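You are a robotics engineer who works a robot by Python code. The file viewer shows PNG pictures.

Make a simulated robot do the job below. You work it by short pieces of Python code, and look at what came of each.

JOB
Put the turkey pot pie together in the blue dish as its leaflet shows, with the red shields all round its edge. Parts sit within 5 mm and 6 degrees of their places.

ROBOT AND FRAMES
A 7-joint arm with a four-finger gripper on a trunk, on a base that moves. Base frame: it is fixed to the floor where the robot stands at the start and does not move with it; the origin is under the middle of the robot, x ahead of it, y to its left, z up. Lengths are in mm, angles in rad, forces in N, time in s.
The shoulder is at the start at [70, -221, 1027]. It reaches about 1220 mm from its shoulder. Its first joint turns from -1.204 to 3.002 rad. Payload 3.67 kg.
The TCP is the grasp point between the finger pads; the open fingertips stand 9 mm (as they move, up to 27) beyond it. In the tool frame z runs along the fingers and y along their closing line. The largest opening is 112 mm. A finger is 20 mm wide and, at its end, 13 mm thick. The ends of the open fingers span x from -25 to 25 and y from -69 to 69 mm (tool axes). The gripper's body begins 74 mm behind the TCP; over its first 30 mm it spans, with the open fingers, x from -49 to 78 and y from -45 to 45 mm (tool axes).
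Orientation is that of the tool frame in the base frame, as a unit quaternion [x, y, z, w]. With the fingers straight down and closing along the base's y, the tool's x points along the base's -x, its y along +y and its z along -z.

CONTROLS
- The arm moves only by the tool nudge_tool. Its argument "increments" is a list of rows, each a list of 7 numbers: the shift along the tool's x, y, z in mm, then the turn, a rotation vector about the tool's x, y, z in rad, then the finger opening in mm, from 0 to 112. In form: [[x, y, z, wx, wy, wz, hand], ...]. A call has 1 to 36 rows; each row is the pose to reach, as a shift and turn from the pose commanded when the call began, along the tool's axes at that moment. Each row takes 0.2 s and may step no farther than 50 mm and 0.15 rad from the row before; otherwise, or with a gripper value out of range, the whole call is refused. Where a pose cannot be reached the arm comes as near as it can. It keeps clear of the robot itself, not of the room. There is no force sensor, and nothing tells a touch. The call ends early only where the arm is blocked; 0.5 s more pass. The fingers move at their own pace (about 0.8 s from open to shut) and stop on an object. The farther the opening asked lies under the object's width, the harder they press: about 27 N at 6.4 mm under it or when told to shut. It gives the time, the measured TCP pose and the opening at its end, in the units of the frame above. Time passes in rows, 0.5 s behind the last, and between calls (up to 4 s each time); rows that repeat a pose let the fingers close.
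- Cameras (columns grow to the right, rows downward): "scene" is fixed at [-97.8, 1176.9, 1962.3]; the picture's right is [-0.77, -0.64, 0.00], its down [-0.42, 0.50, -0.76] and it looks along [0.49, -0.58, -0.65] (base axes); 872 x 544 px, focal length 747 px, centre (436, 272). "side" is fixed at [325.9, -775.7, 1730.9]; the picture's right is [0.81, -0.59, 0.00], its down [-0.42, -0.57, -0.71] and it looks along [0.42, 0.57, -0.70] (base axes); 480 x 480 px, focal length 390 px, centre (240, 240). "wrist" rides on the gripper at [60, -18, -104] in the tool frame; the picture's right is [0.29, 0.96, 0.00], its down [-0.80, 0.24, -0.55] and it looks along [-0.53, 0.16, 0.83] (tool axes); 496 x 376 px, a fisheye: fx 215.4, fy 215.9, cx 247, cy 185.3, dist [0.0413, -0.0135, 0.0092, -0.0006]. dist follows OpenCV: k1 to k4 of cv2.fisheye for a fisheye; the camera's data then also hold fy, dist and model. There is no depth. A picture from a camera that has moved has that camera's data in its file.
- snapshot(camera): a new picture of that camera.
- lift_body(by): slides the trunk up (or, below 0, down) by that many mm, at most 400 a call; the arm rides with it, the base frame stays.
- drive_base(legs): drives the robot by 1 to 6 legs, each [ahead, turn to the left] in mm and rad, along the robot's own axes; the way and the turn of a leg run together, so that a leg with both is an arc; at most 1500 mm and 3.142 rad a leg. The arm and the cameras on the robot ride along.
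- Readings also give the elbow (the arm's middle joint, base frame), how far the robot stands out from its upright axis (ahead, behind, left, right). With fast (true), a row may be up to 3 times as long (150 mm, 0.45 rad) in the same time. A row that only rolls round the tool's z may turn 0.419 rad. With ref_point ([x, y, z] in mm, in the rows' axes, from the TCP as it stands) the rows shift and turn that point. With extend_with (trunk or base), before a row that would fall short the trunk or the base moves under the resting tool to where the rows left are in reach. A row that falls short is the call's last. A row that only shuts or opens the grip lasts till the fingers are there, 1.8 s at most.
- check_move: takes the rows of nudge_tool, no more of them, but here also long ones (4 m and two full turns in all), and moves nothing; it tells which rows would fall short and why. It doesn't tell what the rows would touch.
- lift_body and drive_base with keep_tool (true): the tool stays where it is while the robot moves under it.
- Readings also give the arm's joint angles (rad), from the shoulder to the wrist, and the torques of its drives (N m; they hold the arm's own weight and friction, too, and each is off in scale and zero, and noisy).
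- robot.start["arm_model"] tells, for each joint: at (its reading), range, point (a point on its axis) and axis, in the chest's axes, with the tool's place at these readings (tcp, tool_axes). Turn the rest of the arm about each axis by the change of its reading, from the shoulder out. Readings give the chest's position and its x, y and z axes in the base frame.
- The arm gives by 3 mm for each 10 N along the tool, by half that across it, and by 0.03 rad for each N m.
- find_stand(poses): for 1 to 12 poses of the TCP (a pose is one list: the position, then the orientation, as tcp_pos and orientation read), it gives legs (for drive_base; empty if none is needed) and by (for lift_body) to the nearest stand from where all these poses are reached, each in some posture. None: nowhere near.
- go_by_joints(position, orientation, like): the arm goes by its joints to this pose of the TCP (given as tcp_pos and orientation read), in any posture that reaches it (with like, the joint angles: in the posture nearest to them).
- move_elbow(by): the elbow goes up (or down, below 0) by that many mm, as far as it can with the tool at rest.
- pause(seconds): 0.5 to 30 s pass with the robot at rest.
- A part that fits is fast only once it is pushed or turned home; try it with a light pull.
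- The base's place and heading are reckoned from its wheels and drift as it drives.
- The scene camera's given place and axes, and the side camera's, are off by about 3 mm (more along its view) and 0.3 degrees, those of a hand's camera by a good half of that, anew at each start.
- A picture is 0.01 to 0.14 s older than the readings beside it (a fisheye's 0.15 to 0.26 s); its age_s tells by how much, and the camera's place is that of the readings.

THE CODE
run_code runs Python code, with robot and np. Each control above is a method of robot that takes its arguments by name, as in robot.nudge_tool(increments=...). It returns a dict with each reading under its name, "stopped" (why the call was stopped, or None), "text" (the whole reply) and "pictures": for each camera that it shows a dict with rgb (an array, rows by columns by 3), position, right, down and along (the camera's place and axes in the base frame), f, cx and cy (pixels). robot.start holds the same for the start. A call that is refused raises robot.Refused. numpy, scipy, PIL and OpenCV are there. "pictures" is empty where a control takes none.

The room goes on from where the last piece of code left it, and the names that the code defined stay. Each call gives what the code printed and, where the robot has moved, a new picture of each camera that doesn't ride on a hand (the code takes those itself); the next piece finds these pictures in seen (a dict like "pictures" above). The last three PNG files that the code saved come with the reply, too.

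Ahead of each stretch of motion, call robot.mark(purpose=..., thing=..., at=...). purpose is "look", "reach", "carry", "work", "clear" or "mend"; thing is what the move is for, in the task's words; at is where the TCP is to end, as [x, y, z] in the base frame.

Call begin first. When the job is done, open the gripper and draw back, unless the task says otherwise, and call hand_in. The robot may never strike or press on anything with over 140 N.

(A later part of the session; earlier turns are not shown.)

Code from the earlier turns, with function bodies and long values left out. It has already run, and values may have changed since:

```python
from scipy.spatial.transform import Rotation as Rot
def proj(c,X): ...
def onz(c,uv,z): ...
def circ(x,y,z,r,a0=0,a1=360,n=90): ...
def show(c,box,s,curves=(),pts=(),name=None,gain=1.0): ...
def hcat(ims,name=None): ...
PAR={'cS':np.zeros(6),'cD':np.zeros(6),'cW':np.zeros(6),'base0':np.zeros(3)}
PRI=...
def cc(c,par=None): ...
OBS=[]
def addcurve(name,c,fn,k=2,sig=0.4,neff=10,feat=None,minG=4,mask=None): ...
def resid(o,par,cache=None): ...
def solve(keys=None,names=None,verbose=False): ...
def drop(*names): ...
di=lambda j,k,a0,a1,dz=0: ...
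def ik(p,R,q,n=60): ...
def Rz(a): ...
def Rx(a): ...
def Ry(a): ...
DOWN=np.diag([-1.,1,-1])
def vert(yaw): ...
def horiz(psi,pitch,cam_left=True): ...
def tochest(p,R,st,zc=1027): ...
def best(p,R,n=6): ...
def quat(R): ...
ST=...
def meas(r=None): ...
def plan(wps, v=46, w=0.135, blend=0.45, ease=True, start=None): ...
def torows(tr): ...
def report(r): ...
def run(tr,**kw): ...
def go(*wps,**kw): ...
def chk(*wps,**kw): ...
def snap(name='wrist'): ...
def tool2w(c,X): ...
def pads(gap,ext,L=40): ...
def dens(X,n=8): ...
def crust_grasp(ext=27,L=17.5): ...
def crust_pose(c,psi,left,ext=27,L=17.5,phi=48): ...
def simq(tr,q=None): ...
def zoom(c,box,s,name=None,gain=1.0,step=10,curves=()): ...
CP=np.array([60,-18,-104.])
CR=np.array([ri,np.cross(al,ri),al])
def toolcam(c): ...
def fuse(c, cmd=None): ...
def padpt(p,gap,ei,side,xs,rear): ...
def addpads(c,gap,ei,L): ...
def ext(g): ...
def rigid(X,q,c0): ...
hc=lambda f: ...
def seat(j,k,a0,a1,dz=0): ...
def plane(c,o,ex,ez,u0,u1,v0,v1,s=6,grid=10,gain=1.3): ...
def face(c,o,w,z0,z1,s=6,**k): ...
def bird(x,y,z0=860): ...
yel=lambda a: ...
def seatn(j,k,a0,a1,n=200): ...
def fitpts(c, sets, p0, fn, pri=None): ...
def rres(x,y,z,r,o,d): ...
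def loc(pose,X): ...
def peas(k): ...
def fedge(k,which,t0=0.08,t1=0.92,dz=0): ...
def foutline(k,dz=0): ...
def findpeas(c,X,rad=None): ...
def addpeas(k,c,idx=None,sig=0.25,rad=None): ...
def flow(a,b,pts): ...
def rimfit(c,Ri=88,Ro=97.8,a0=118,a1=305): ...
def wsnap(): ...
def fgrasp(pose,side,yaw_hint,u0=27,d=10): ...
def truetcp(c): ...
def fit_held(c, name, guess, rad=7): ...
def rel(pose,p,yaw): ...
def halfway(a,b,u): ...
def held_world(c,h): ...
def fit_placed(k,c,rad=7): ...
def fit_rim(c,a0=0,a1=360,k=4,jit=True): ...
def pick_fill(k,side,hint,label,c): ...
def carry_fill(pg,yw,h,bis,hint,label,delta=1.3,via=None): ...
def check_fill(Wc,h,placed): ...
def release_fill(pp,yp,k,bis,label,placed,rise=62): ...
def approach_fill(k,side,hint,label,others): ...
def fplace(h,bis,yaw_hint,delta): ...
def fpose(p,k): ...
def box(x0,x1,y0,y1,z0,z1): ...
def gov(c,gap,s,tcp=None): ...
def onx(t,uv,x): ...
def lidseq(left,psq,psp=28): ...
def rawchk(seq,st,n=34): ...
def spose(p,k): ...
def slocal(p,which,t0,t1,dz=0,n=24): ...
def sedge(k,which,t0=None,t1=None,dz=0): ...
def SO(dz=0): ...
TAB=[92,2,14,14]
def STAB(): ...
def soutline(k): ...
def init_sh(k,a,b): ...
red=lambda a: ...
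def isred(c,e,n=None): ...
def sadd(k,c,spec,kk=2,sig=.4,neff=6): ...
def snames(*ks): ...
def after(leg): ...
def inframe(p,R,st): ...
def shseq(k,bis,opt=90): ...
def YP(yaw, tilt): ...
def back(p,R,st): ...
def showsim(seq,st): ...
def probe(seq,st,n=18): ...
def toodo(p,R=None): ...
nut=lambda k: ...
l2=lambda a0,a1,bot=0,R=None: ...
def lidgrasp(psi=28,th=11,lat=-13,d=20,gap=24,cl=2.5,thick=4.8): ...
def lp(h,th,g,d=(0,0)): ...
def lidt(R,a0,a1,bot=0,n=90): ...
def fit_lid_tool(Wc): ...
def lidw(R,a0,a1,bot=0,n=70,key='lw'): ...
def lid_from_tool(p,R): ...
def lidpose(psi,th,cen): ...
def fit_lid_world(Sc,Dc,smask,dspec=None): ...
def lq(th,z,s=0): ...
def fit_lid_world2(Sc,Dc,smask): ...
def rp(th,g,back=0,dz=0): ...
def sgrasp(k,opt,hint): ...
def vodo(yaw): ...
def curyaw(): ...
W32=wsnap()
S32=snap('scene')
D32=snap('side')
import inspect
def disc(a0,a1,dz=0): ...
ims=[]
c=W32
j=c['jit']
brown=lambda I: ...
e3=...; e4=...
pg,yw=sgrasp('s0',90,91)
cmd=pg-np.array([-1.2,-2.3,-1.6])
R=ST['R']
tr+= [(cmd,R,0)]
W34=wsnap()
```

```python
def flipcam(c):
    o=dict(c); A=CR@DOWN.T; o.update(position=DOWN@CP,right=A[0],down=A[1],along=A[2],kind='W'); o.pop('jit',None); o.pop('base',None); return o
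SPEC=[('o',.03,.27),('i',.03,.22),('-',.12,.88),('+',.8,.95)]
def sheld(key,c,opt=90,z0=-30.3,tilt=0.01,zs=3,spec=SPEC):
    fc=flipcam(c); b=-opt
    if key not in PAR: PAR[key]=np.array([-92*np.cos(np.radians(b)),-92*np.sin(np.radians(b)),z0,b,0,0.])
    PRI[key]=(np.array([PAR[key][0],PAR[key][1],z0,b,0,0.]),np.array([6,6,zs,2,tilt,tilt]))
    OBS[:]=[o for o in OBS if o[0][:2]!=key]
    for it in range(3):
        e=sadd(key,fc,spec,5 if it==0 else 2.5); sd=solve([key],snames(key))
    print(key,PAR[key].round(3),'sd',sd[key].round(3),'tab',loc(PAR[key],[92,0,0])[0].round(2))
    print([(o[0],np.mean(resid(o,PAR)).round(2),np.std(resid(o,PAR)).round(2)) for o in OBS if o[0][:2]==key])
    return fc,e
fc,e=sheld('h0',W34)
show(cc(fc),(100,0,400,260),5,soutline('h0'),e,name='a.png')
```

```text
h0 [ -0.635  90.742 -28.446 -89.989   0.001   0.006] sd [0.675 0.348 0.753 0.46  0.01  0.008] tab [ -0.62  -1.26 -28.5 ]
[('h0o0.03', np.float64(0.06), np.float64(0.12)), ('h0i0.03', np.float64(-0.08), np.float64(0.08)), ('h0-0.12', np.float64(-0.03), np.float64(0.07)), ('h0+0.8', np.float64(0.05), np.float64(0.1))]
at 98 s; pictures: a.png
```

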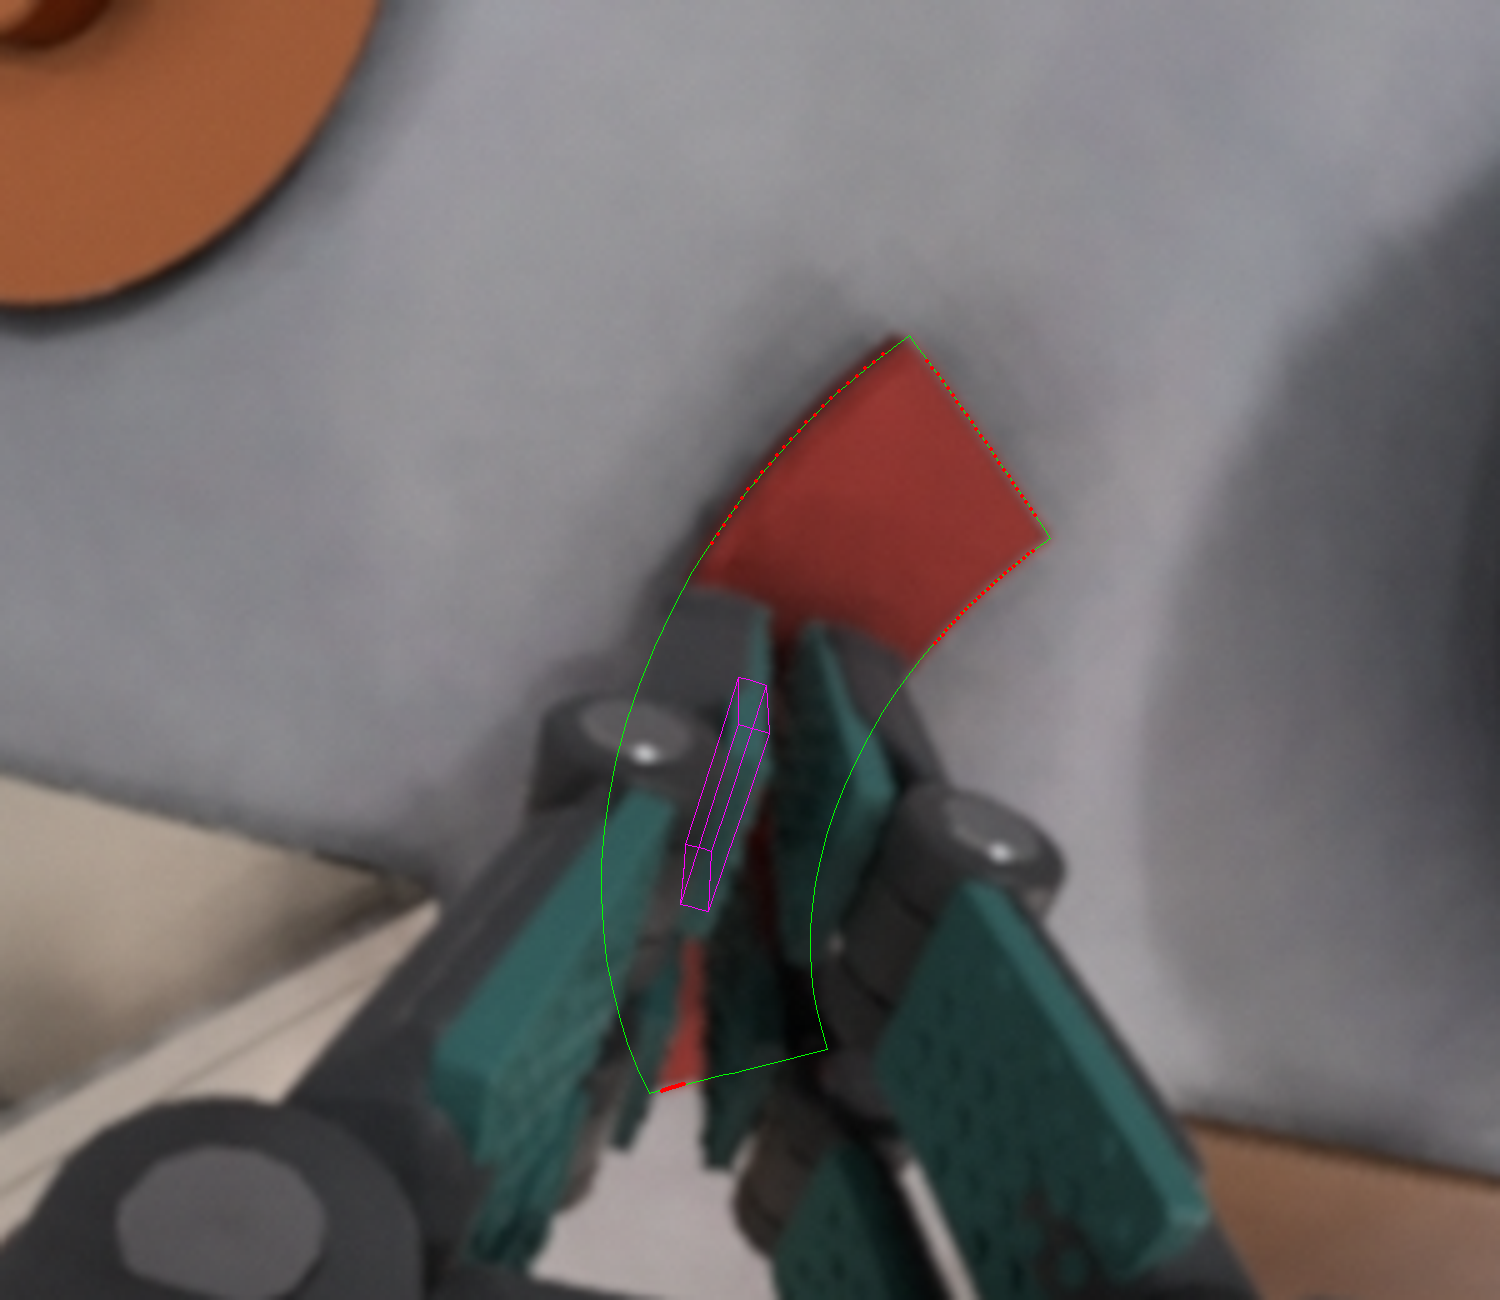

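```python
TAB[0]=90.9
RC=np.array([750.9,-169.3])
def stool(h,beta,ztop,out=0,rc=None):
    rc=RC if rc is None else rc
    yaw=beta-h[3]; S=np.r_[rc+out*np.array([np.cos(np.radians(beta)),np.sin(np.radians(beta))]),ztop]
    return S-Rz(yaw)@h[:3],yaw
p,yw=stool(PAR['h0'],-106.5,917.2,out=1.5); p[2]=949.1+19; p[:2]-=[-1.2,-0.3]; print(p,yw)
p0=ST['p'].copy()
wps=[(p0+[-2,-2,45],ST['R'],0,0.7),([878,-165,980],vodo(72),0),([815,-252,982],vodo(25),0),(p,vodo(yw),0,0.9)]
print(chk(*wps))
robot.mark(purpose='carry',thing='red shield 1',at=[float(p[0]),float(p[1]),949.0])
go(*wps)
W35=wsnap(); W35['base']='b1'
fc,e=sheld('h0',W35)
c=W35;H,Wd=c['rgb'].shape[:2]
show(cc(c),(0,0,Wd,H),3,[lidw(98.3,0,360)(PAR),di(2,3,0,360)(PAR),lidw(16.3,0,360)(PAR)],name='a.png')
```

```text
[ 726.494 -257.619  968.1  ] -16.510739513350686
17 rows: every row is in reach
None
t 102.3 stopped None tcp [ 726.4 -256.9  968.3] err [-0.1  0.7  0.2] [-0.21  0.15  0.2 ] gap 5.4 
 q [2.676, 0.003, -1.222, 2.215, 0.592, -0.846, -0.621] tq [23.56, -11.56, -9.93, -8.71, 0.14, -0.15, 0.09] elbow [478.7, 33.3, 1483.4] chest [69.1, 24.2, 1027.5]
cam-cmd [1.  1.7 0.9] read-cmd [-0.1  0.7  0.2]
h0 [ -0.281  89.112 -24.742 -90.701   0.004   0.024] sd [0.732 0.374 0.772 0.499 0.01  0.008] tab [ -1.41  -2.88 -25.12]
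[('h0o0.03', np.float64(0.31), np.float64(0.48)), ('h0i0.03', np.float64(-0.35), np.float64(0.2)), ('h0-0.12', np.float64(-0.12), np.float64(0.19)), ('h0+0.8', np.float64(0.22), np.float64(0.08))]
at 102 s; pictures: scene, side, a.png
```

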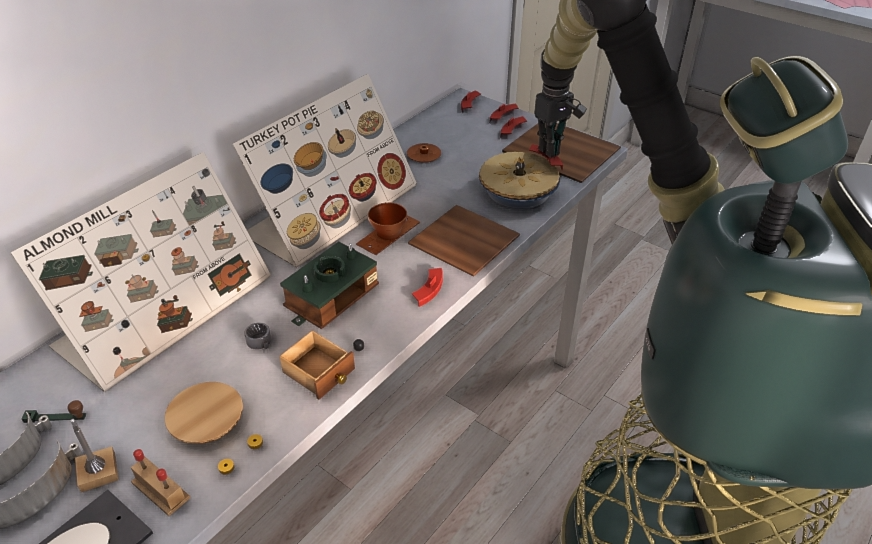

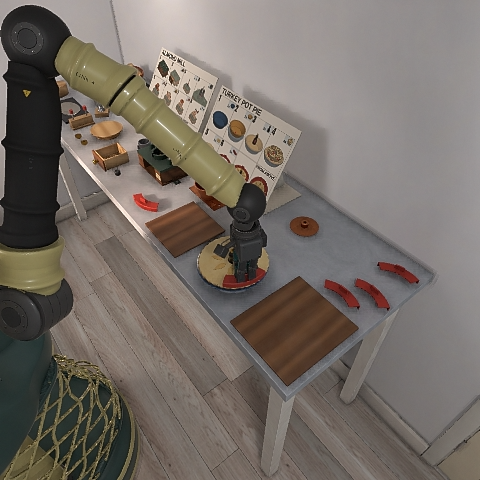

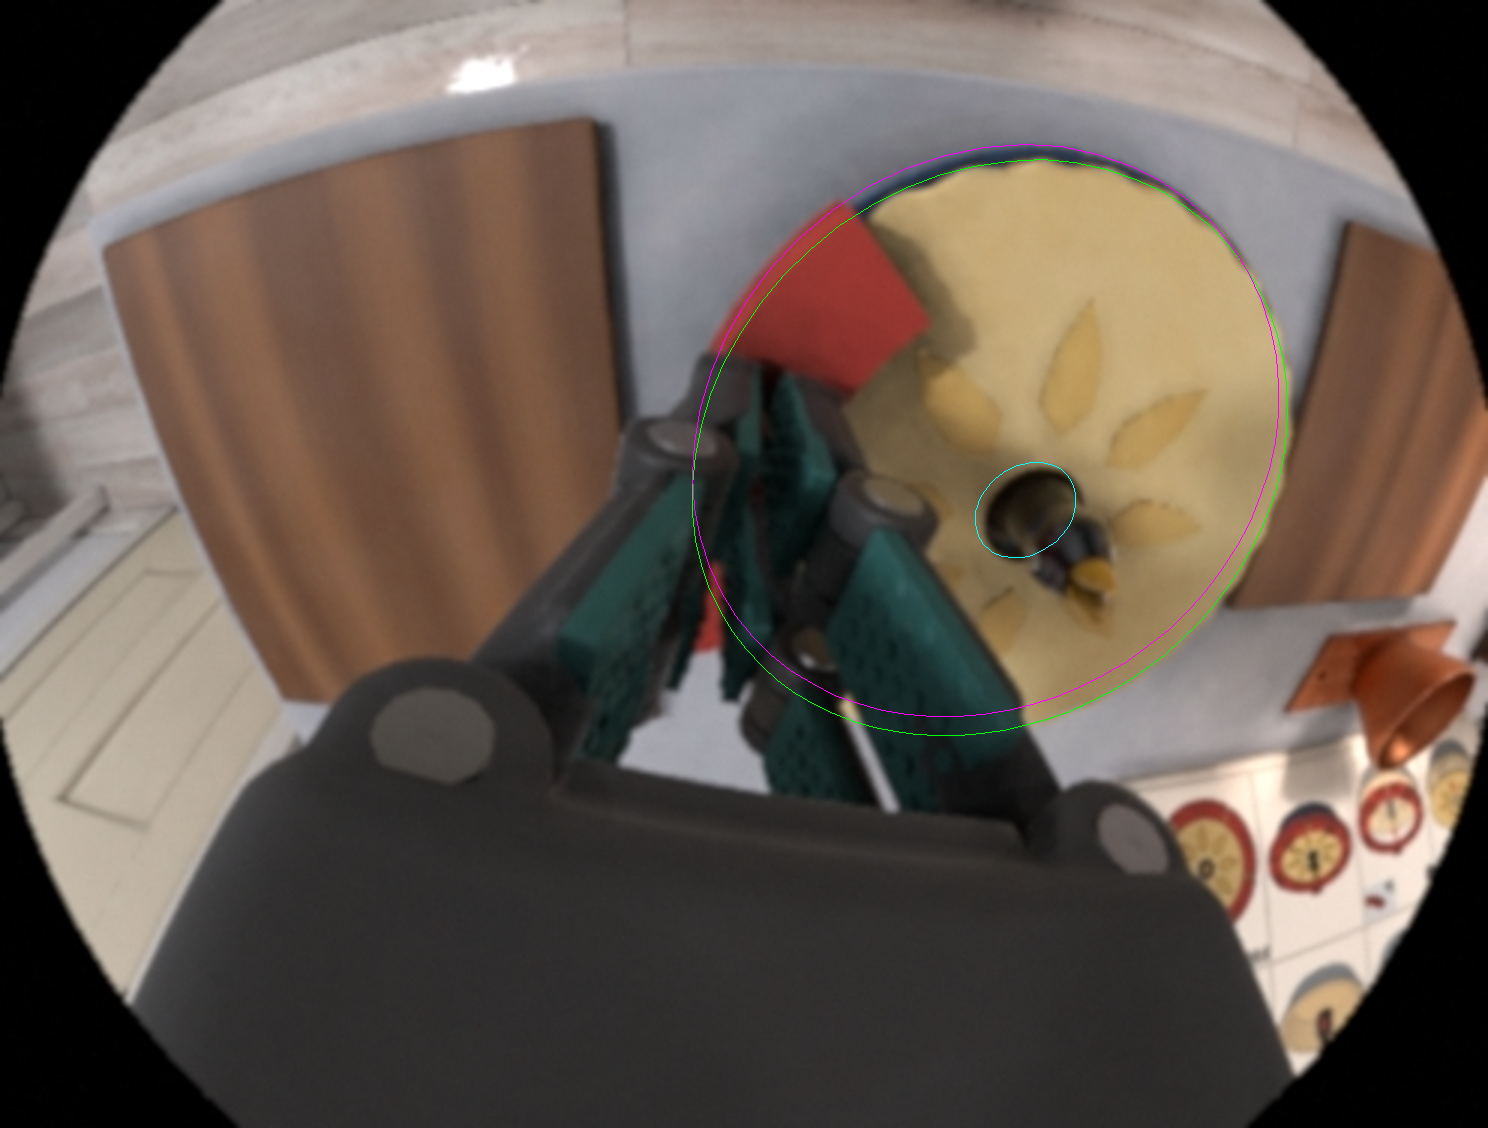

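```python
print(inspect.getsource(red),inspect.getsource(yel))
h1=PAR['h0'].copy(); PAR['h0']=np.array([-0.635,90.742,-28.446,-89.989,0.001,0.006])
ims=[show(cc(flipcam(k)),(225,55,325,140),9,soutline('h0')[:1]) for k in (W34,W35)]
hcat(ims).save('a.png')
ims=[show(cc(flipcam(k)),(210,180,260,230),14,soutline('h0')[:1]) for k in (W34,W35)]
hcat(ims).save('b.png')
```

```text
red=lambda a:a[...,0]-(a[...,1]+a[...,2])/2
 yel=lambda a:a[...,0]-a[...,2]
at 102 s; pictures: a.png, b.png
```

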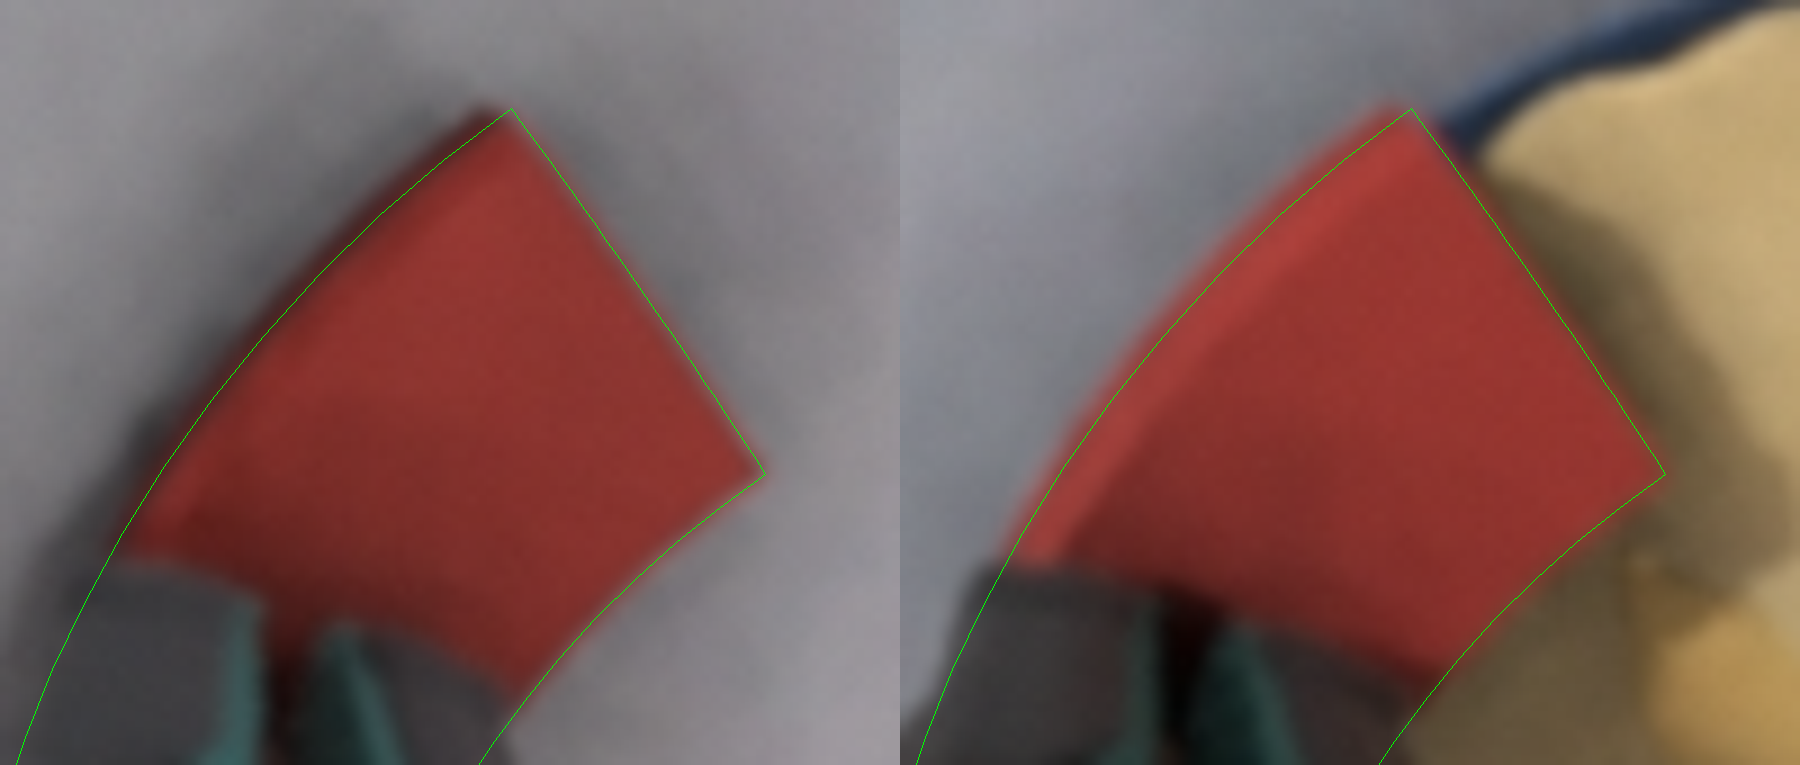

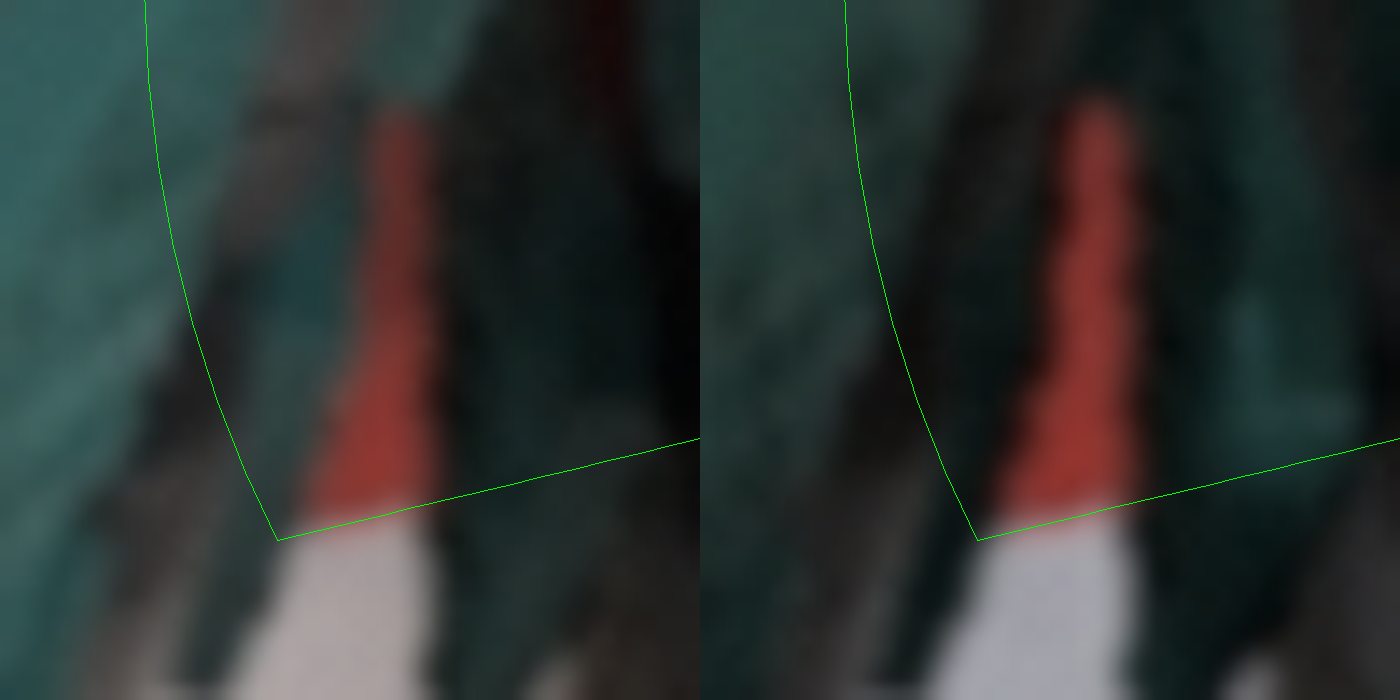

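```python
def sheld(key,c,z0=-30.3,tilt=0.006,zs=2,top=False,init=None,skirt=True):
    fc=flipcam(c); b=-90
    if key not in PAR: PAR[key]=np.array([0,91,z0,b,0,0.]) if init is None else np.array(init,float)
    PRI[key]=(np.array([0,91,z0,b,0,0.]),np.array([6,1.0,zs,.7,tilt,tilt]))
    OBS[:]=[o for o in OBS if o[0][:2]!=key]
    for it in range(3):
        kk=5 if it==0 else 2.5
        e=[sadd(key,fc,SPEC[1:],kk)]
        if skirt: e.append(addcurve(key+'k',fc,sedge(key,'o',.03,.27,dz=-14.5),kk,feat=red,minG=8,neff=6))
        if top and it>0: e.append(addcurve(key+'t',fc,sedge(key,'o',.08,.27),1.5,feat=lambda a:a[...,0],minG=3,neff=3))
        sd=solve([key],snames(key))
    print(key,PAR[key].round(3),'sd',sd[key].round(3),'tab',loc(PAR[key],[TAB[0],0,0])[0].round(2))
    print([(o[0],float(np.mean(resid(o,PAR)).round(2)),float(np.std(resid(o,PAR)).round(2))) for o in OBS if o[0][:2]==key])
    return fc,np.vstack(e)
fc,e=sheld('h0',W34); hA=PAR['h0'].copy()
fc,e=sheld('h0',W35,top=True); hB=PAR['h0'].copy()
im1=show(cc(fc),(225,55,325,140),9,soutline('h0')[:1]+[sedge('h0','o',0,.5,dz=-14.5)(PAR)],e)
c=W35; j=c['jit']; PRI[j]=(np.zeros(6),np.array([2.5,2.5,2.5,.006,.006,.006]))
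lum=lambda a:a.mean(-1)
for it in range(3):
    kk=3 if it==0 else 2
    e1=addcurve('lwB',c,lidw(98.3,-142+360,42,n=120),kk,feat=yel,neff=12,sig=.7)
    e2=addcurve('diB',c,di(2,3,165,216),kk,feat=lum,neff=5,sig=.5)
    e3=addcurve('lwC',c,lidw(16.3,150,330),kk,feat=yel,neff=0.01,sig=.7)
    sd=solve([j],{'lwB','diB','lwC'})
    p,R=truetcp(c); print(p.round(2),(p-ST['p']).round(2),Rot.from_matrix(R@vert(-16.51).T).as_rotvec().round(4),sd[j].round(4))
print([(o[0],float(np.mean(resid(o,PAR)).round(2)),float(np.std(resid(o,PAR)).round(2))) for o in OBS if o[1] is c])
im2=show(cc(c),(225,35,445,255),4,[lidw(98.3,0,360)(PAR),di(2,3,0,360)(PAR),lidw(16.3,0,360)(PAR)],np.vstack([e1,e2,e3]))
hcat([im1,im2]).save('a.png')
```

```text
h0 [ -0.533  92.94  -32.354 -89.482   0.004  -0.012] sd [0.538 0.315 0.734 0.36  0.006 0.005] tab [  0.29   2.04 -32.72]
[('h0i0.03', 0.35, 0.1), ('h0-0.12', 0.12, 0.15), ('h0+0.8', -0.24, 0.06), ('h0k', -0.35, 0.27)]
h0 [ -0.166  91.272 -28.961 -90.245   0.003   0.001] sd [0.488 0.268 0.626 0.326 0.005 0.005] tab [ -0.56   0.37 -29.24]
[('h0i0.03', -0.08, 0.08), ('h0-0.12', -0.01, 0.09), ('h0+0.8', 0.05, 0.04), ('h0k', -0.12, 0.09), ('h0t', 0.63, 0.47)]
[ 725.91 -257.72  969.34] [-0.59 -0.1   1.24] [-0.005  0.004  0.003] [1.228 1.401 1.097 0.005 0.005 0.006]
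[ 725.92 -258.05  969.59] [-0.57 -0.43  1.49] [-0.005  0.004  0.003] [1.174 1.392 1.083 0.005 0.005 0.006]
[ 725.92 -258.07  969.6 ] [-0.57 -0.45  1.5 ] [-0.005  0.004  0.003] [1.169 1.393 1.083 0.005 0.005 0.006]
[('lwB', -0.21, 0.62), ('diB', -0.22, 0.41), ('lwC', -0.96, 0.76)]
at 102 s; pictures: a.png
```

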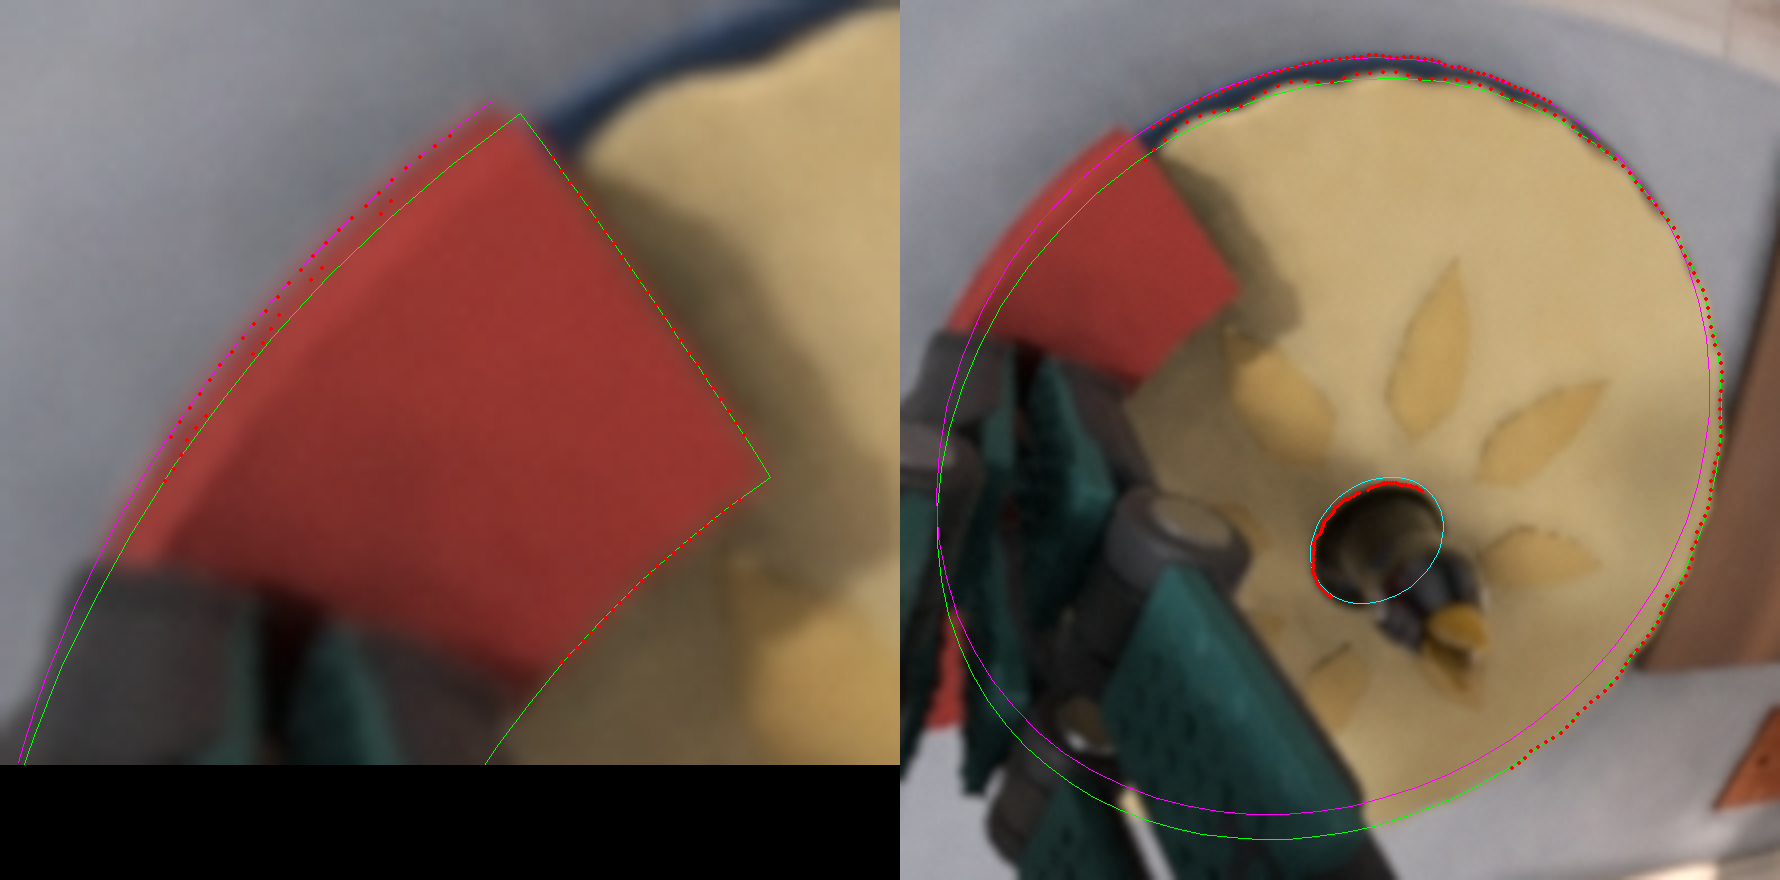

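```python
def held_pose(c,key):
    p,R=truetcp(c); h=PAR[key]; Rf=R@DOWN.T; Rh=Rot.from_rotvec([h[4],h[5],0]).as_matrix()@Rz(h[3]); Rw=Rf@Rh
    yaw=np.degrees(np.arctan2(Rw[1,0],Rw[0,0])); rv=Rot.from_matrix(Rw@Rz(-yaw)).as_rotvec()
    return np.r_[p+Rf@h[:3],yaw,rv[:2]]
PAR['w0']=held_pose(W35,'h0'); print(PAR['w0'],loc(PAR['w0'],[TAB[0],0,0]))
S35,D35=snap('scene'),snap('side')
def fixshow(keys,cams,ctr,half=32,s=14,pts=None,extra=()):
    ims=[]
    for i,k in enumerate(cams):
        k=cc(k); u=proj(k,np.array([ctr],float))[0]; b=(int(u[0])-half,int(u[1])-half,int(u[0])+half,int(u[1])+half)
        cv=[]
        for q in keys: cv+=[soutline(q)[0],sedge(q,'o',0,1,dz=-14.5)(PAR)]
        ims.append(show(k,b,s,cv+list(extra),() if pts is None else pts[i]))
    return hcat(ims)
fixshow(['w0'],(S35,D35),loc(PAR['w0'],[85,0,0])[0]).save('a.png')
```

```text
[ 751.318 -170.571  940.134 -106.583   -0.001    0.004] [[ 725.375 -257.69   940.353]]
at 102 s; pictures: a.png
```

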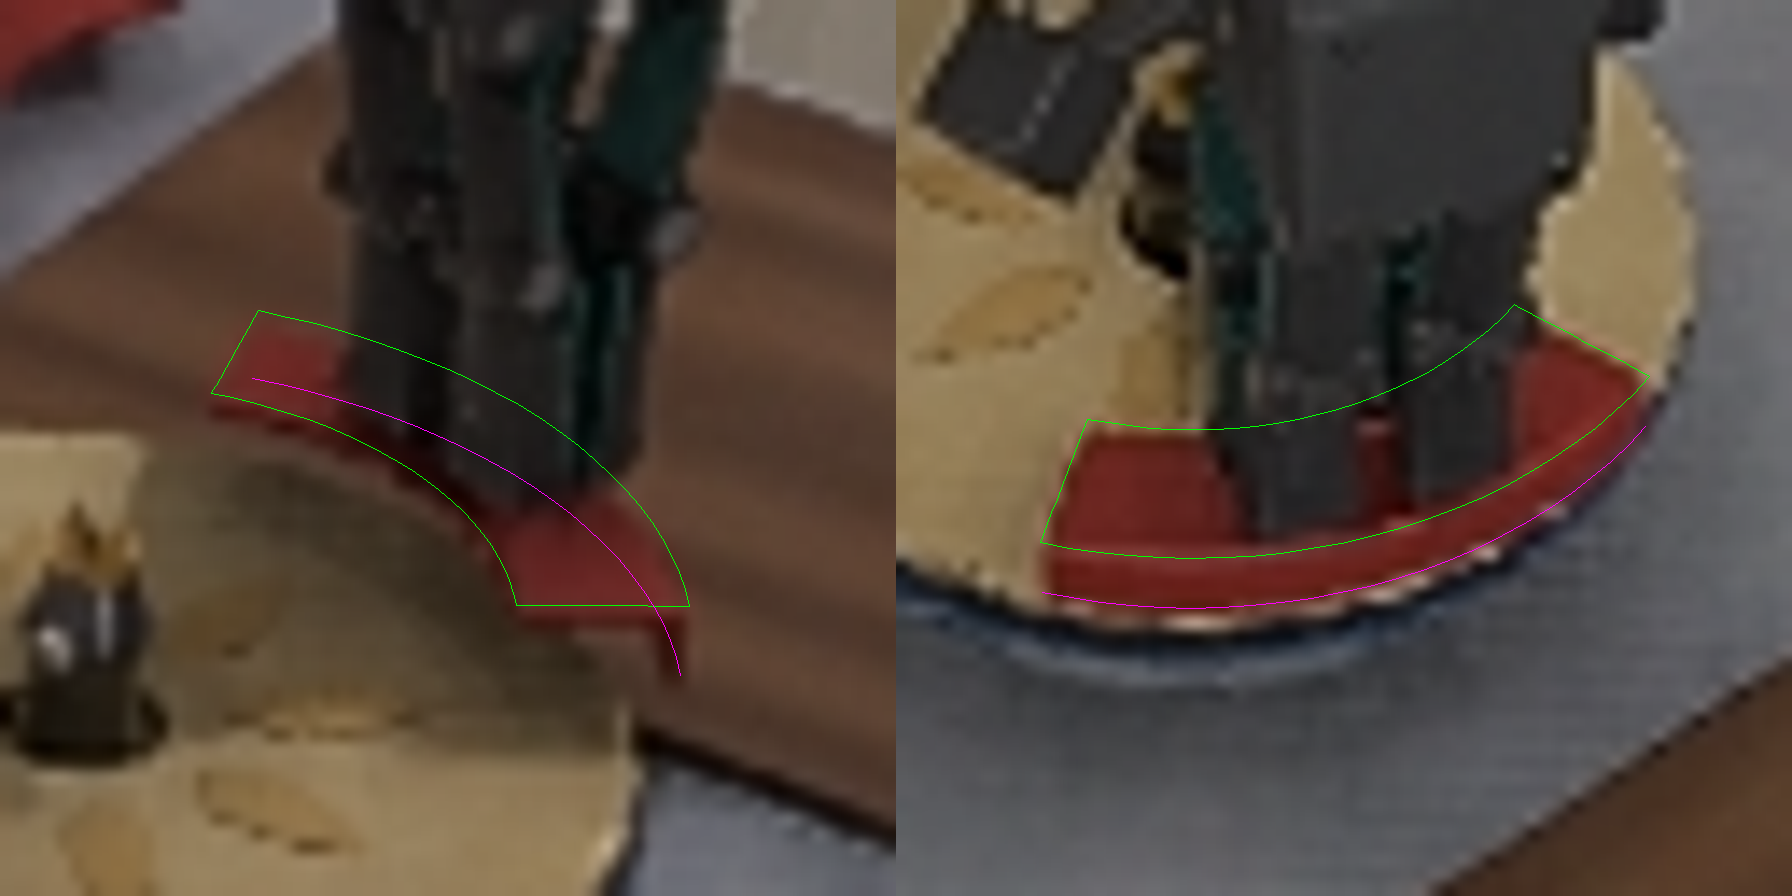

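```python
p0=ST['p'].copy(); R=ST['R']; pf=np.array([p0[0]-0.4,p0[1]+1.1,946.8])
robot.mark(purpose='carry',thing='red shield 1',at=[float(x) for x in pf])
run([(np.r_[p0[:2],959.0],R,0),(np.r_[(p0[:2]+pf[:2])/2,950.5],R,0),(pf,R,0)])
W36=wsnap(); W36['base']='b1'
S36,D36=snap('scene'),snap('side')
fc,e=sheld('h0',W36)
c=W36
def camfit(c,arcs,dish=None,yaw=None):
    j=c['jit']; PRI[j]=(np.zeros(6),np.array([2.5,2.5,2.5,.005,.005,.005])); nm=set()
    for it in range(3):
        kk=4 if it==0 else 2; E=[]
        for i,(a0,a1) in enumerate(arcs):
            E.append(addcurve('lwB%d'%i,c,lidw(98.3,a0,a1,n=max(12,int(abs(a1-a0)*.7))),kk,feat=yel,neff=abs(a1-a0)/14,sig=.7)); nm.add('lwB%d'%i)
        if dish: E.append(addcurve('diB',c,di(2,3,*dish),kk,feat=lum,neff=5,sig=.5)); nm.add('diB')
        keep=list(OBS); OBS[:]=[o for o in OBS if o[1] is c]
        try: sd=solve([j],nm)
        finally: OBS[:]=keep
    p,R=truetcp(c); print('true',p.round(2),'true-cmd',(p-ST['p']).round(2),sd[j].round(3))
    print([(o[0],float(np.mean(resid(o,PAR)).round(2)),float(np.std(resid(o,PAR)).round(2))) for o in OBS if o[1] is c])
    return np.vstack(E)
E=camfit(c,[(214,45)],(165,214))
PAR['w0']=held_pose(c,'h0'); print(PAR['w0'].round(3))
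show(cc(c),(190,0,480,290),5,[lidw(98.3,0,360)(PAR),di(2,3,0,360)(PAR),lidw(16.3,0,360)(PAR)],E,name='a.png')
fixshow(['w0'],(S36,D36),loc(PAR['w0'],[85,0,0])[0]).save('b.png')
```

```text
t 103.4 stopped None tcp [ 724.9 -256.5  947.3] err [-1.2  0.   0.5] [-0.11  0.02  0.32] gap 5.4 
 q [2.662, 0.028, -1.201, 2.234, 0.623, -0.799, -0.642] tq [22.98, -12.29, -9.15, -7.03, 0.07, -0.26, 0.01] elbow [487.7, 25.8, 1482.6] chest [68.8, 24.6, 1026.7]
cam-cmd [-0.7  2.1  1.1] read-cmd [-1.2  0.   0.5]
h0 [ -0.245  91.581 -30.004 -90.014   0.     -0.003] sd [0.51  0.305 0.707 0.349 0.006 0.005] tab [ -0.27   0.68 -30.02]
[('h0i0.03', 0.06, 0.1), ('h0-0.12', 0.07, 0.3), ('h0+0.8', -0.05, 0.04), ('h0k', -0.05, 0.07)]
true [ 725.72 -256.36  947.95] true-cmd [-0.37  0.16  1.15] [1.063 1.193 0.97  0.004 0.005 0.005]
[('lwB0', -0.21, 0.64), ('diB', -0.21, 0.47)]
[ 751.165 -168.489  917.636 -106.324   -0.004   -0.001]
at 103 s; pictures: scene, side, a.png, b.png
```

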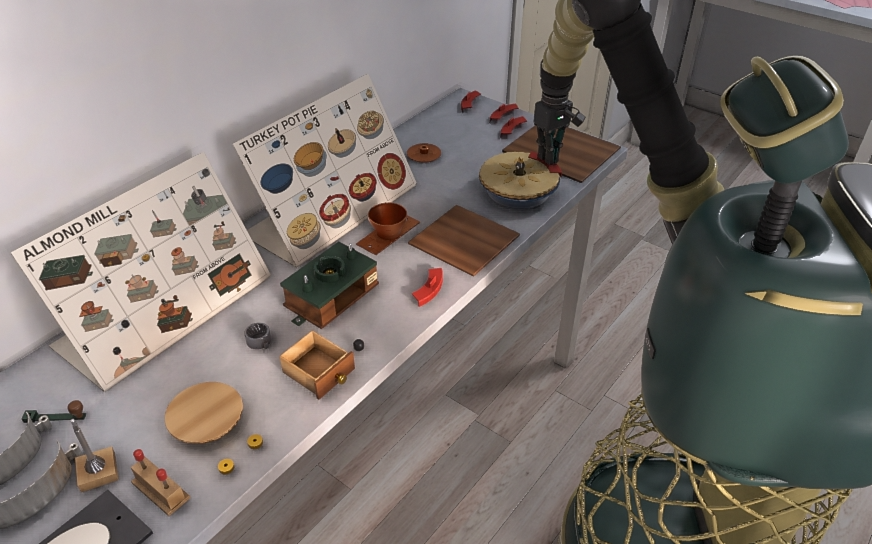

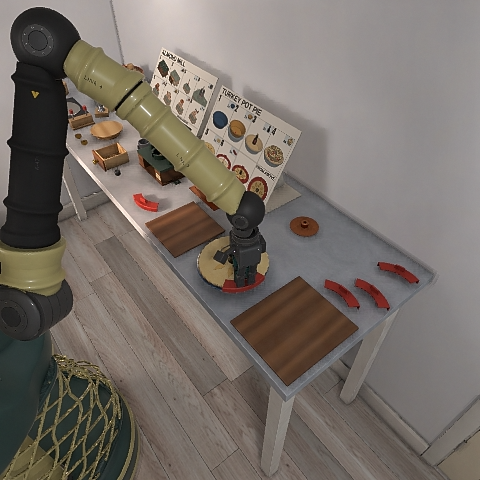

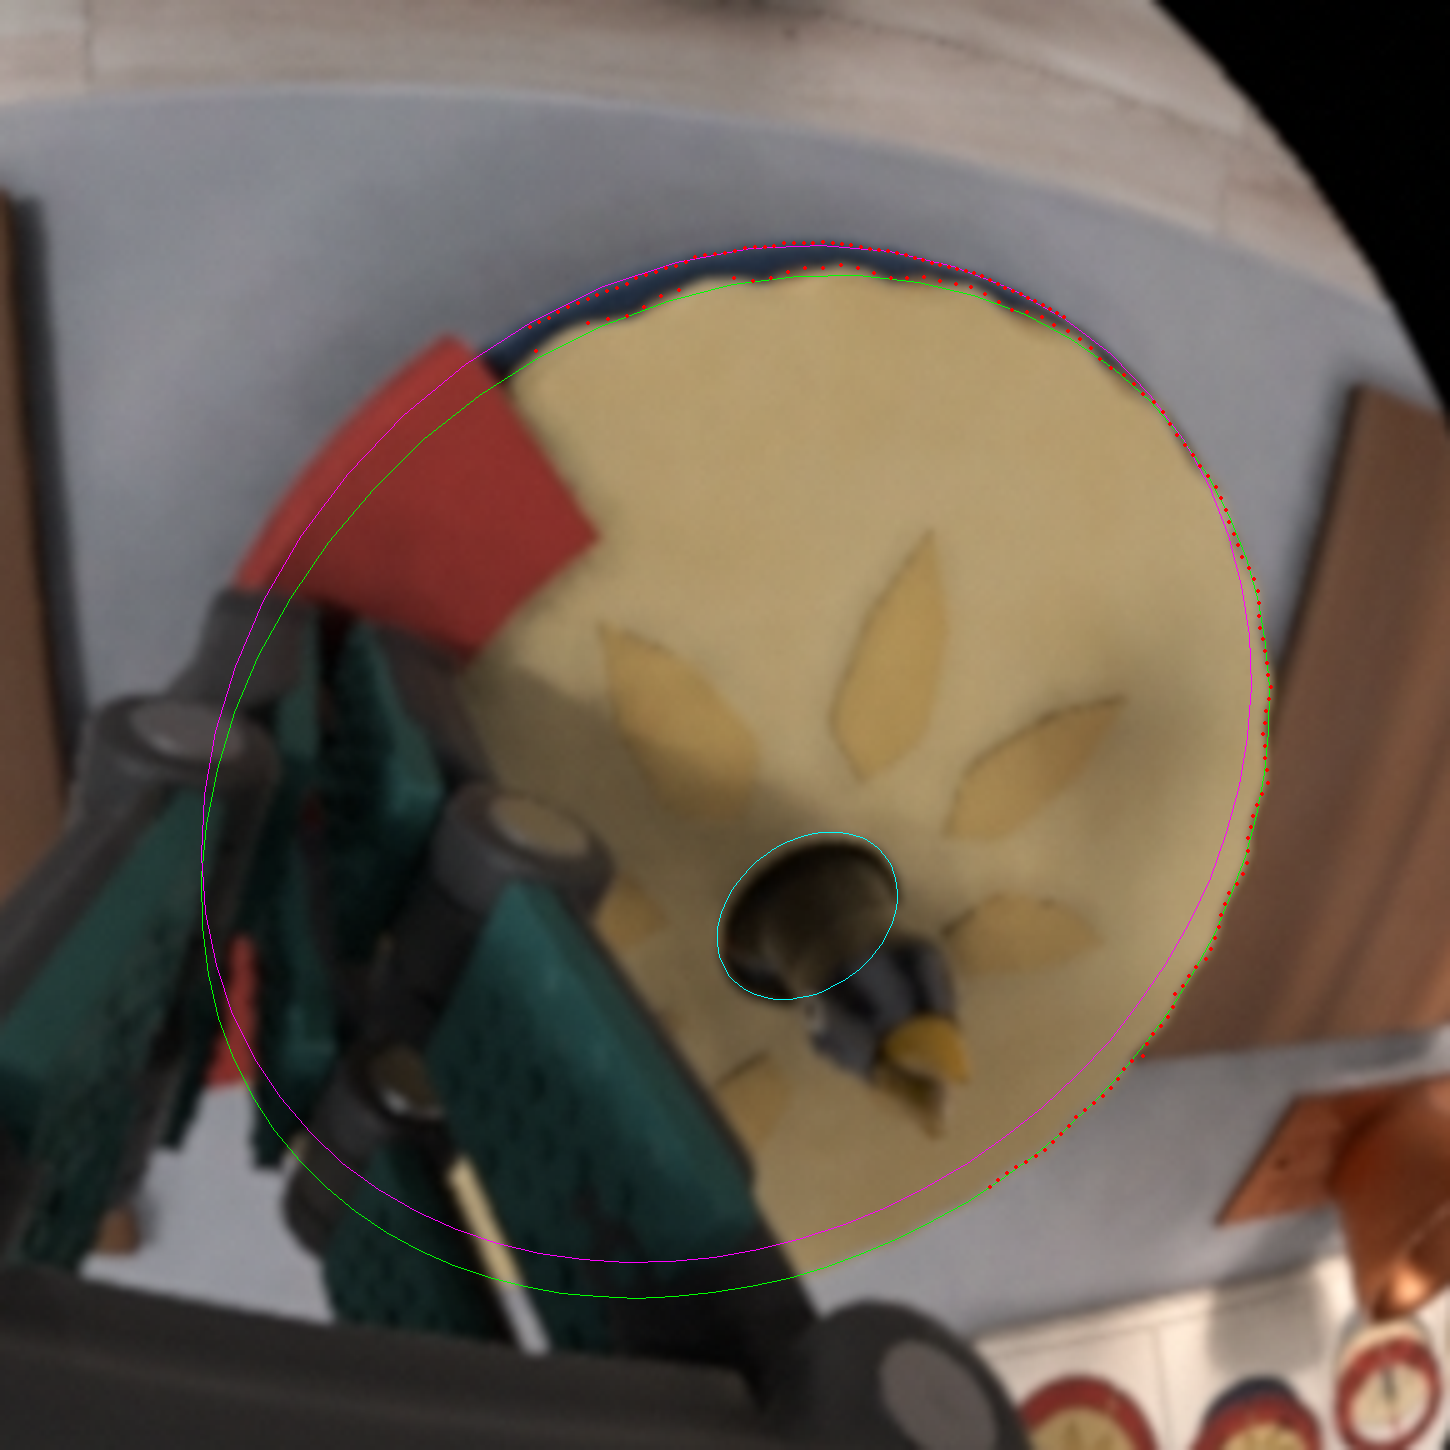

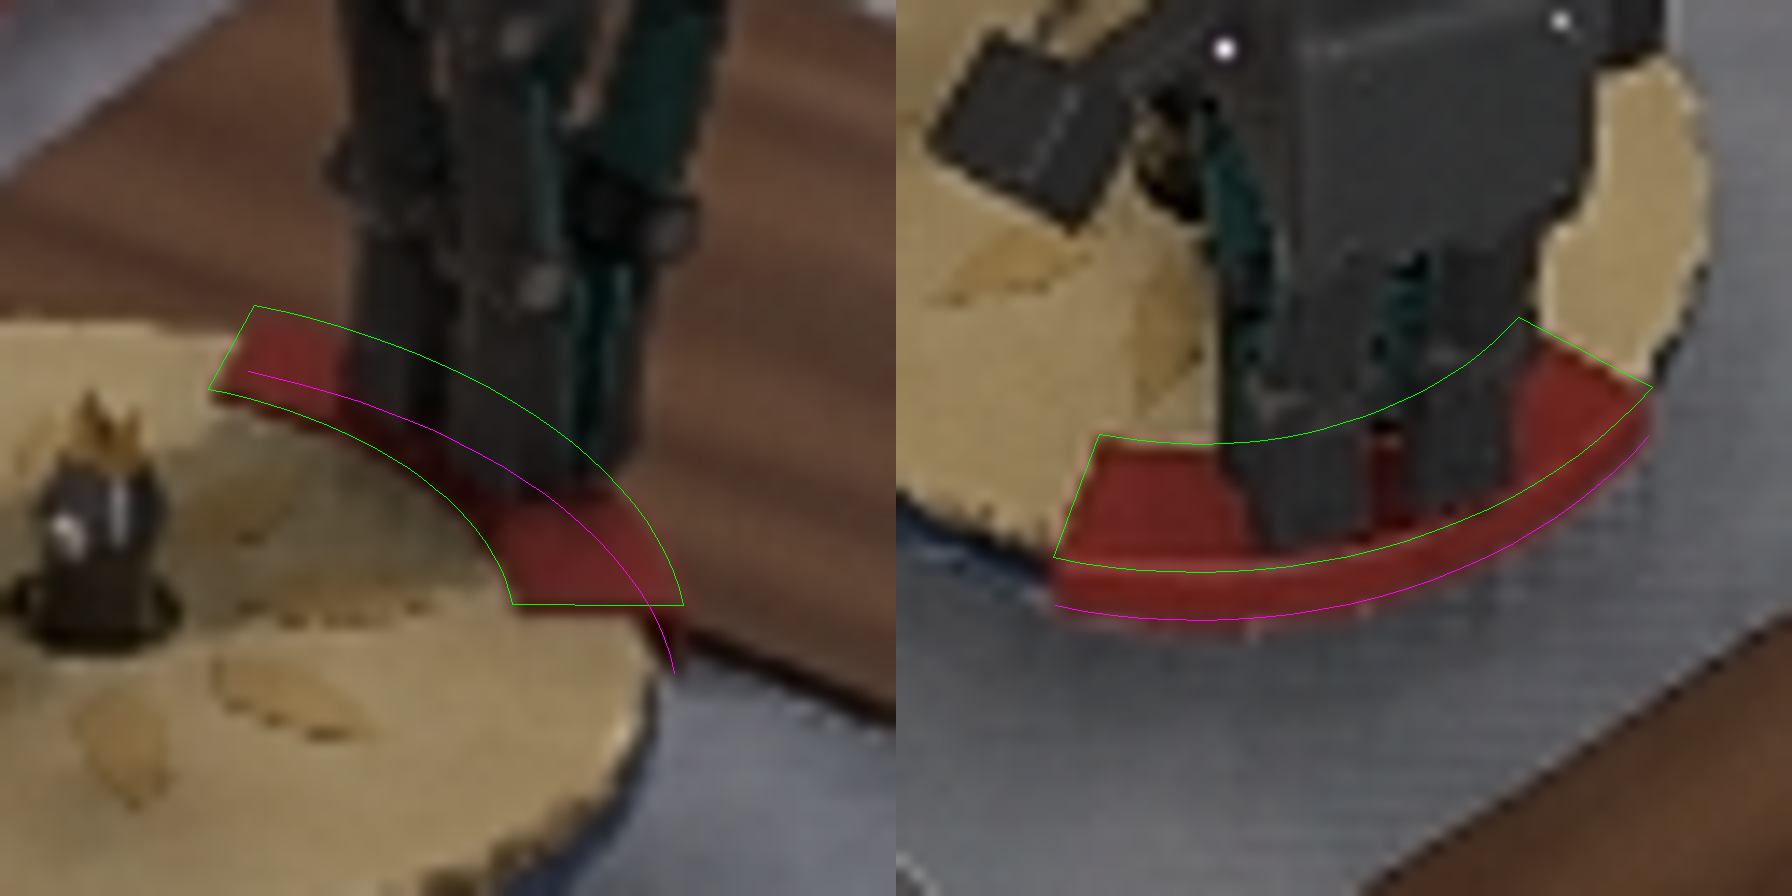

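```python
def release_and_go(wps,thing,at,rise=26,gopen=18):
    p0=ST['p'].copy(); R=ST['R']
    robot.mark(purpose='clear',thing=thing[0],at=[float(x) for x in p0+[0,0,rise]])
    run([(p0,R,gopen),(p0+[0,0,rise*0.35],R,gopen),(p0+[0,0,rise],R,gopen)])
    if wps:
        robot.mark(purpose='reach',thing=thing[1],at=[float(x) for x in at]); go(*wps)
pg,yw=sgrasp('s1',90,91); print(pg,yw)
GOFF=np.array([-1.2,-1.8,-2.0]); cmd=pg-GOFF
wps=[([790,-305,992],vodo(15),18),([915,-395,975],vodo(80),18),(cmd+[0,0,30],vodo(yw),18,0.8)]
print(chk(*wps))
release_and_go(wps,('red shield 1','red shield 2'),cmd)
W37=wsnap(); W37['base']='b1'; S37,D37=snap('scene'),snap('side')
c=W37;H,Wd=c['rgb'].shape[:2]
show(cc(c),(0,0,Wd,H),3,soutline('s1')+soutline('s2')+soutline('s3')+[lidw(98.3,0,360)(PAR)],name='a.png')
fixshow(['w0'],(S37,D37),[750,-175,915],half=45,s=10,extra=[lidw(98.3,0,360)(PAR)]).save('b.png')
```

```text
[ 945.621 -412.422  903.806] 93.66443391466726
16 rows: every row is in reach
None
t 104.7 stopped None tcp [ 724.  -256.4  972.7] err [-2.1  0.1 -0.1] [0.   0.   0.32] gap 18.2 
 q [2.677, -0.005, -1.225, 2.217, 0.593, -0.853, -0.621] tq [22.56, -11.83, -10.2, -8.13, 0.04, -0.28, 0.14] elbow [473.5, 31.3, 1486.5] chest [69.0, 24.4, 1026.6]
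t 109.0 stopped None tcp [ 946.1 -411.5  935.6] err [-0.7 -0.9 -0.2] [ 0.15  0.33 -0.11] gap 18.2 
 q [2.756, 0.543, -1.07, 1.569, 0.124, -0.932, -2.155] tq [22.4, -34.33, -4.83, -11.7, 0.18, -0.08, 0.03] elbow [593.1, -210.3, 1417.4] chest [70.4, 23.9, 1027.7]
cam-cmd [-0.2 -0.9 -0.6] read-cmd [-0.7 -0.9 -0.2]
at 109 s; pictures: scene, side, a.png, b.png
```

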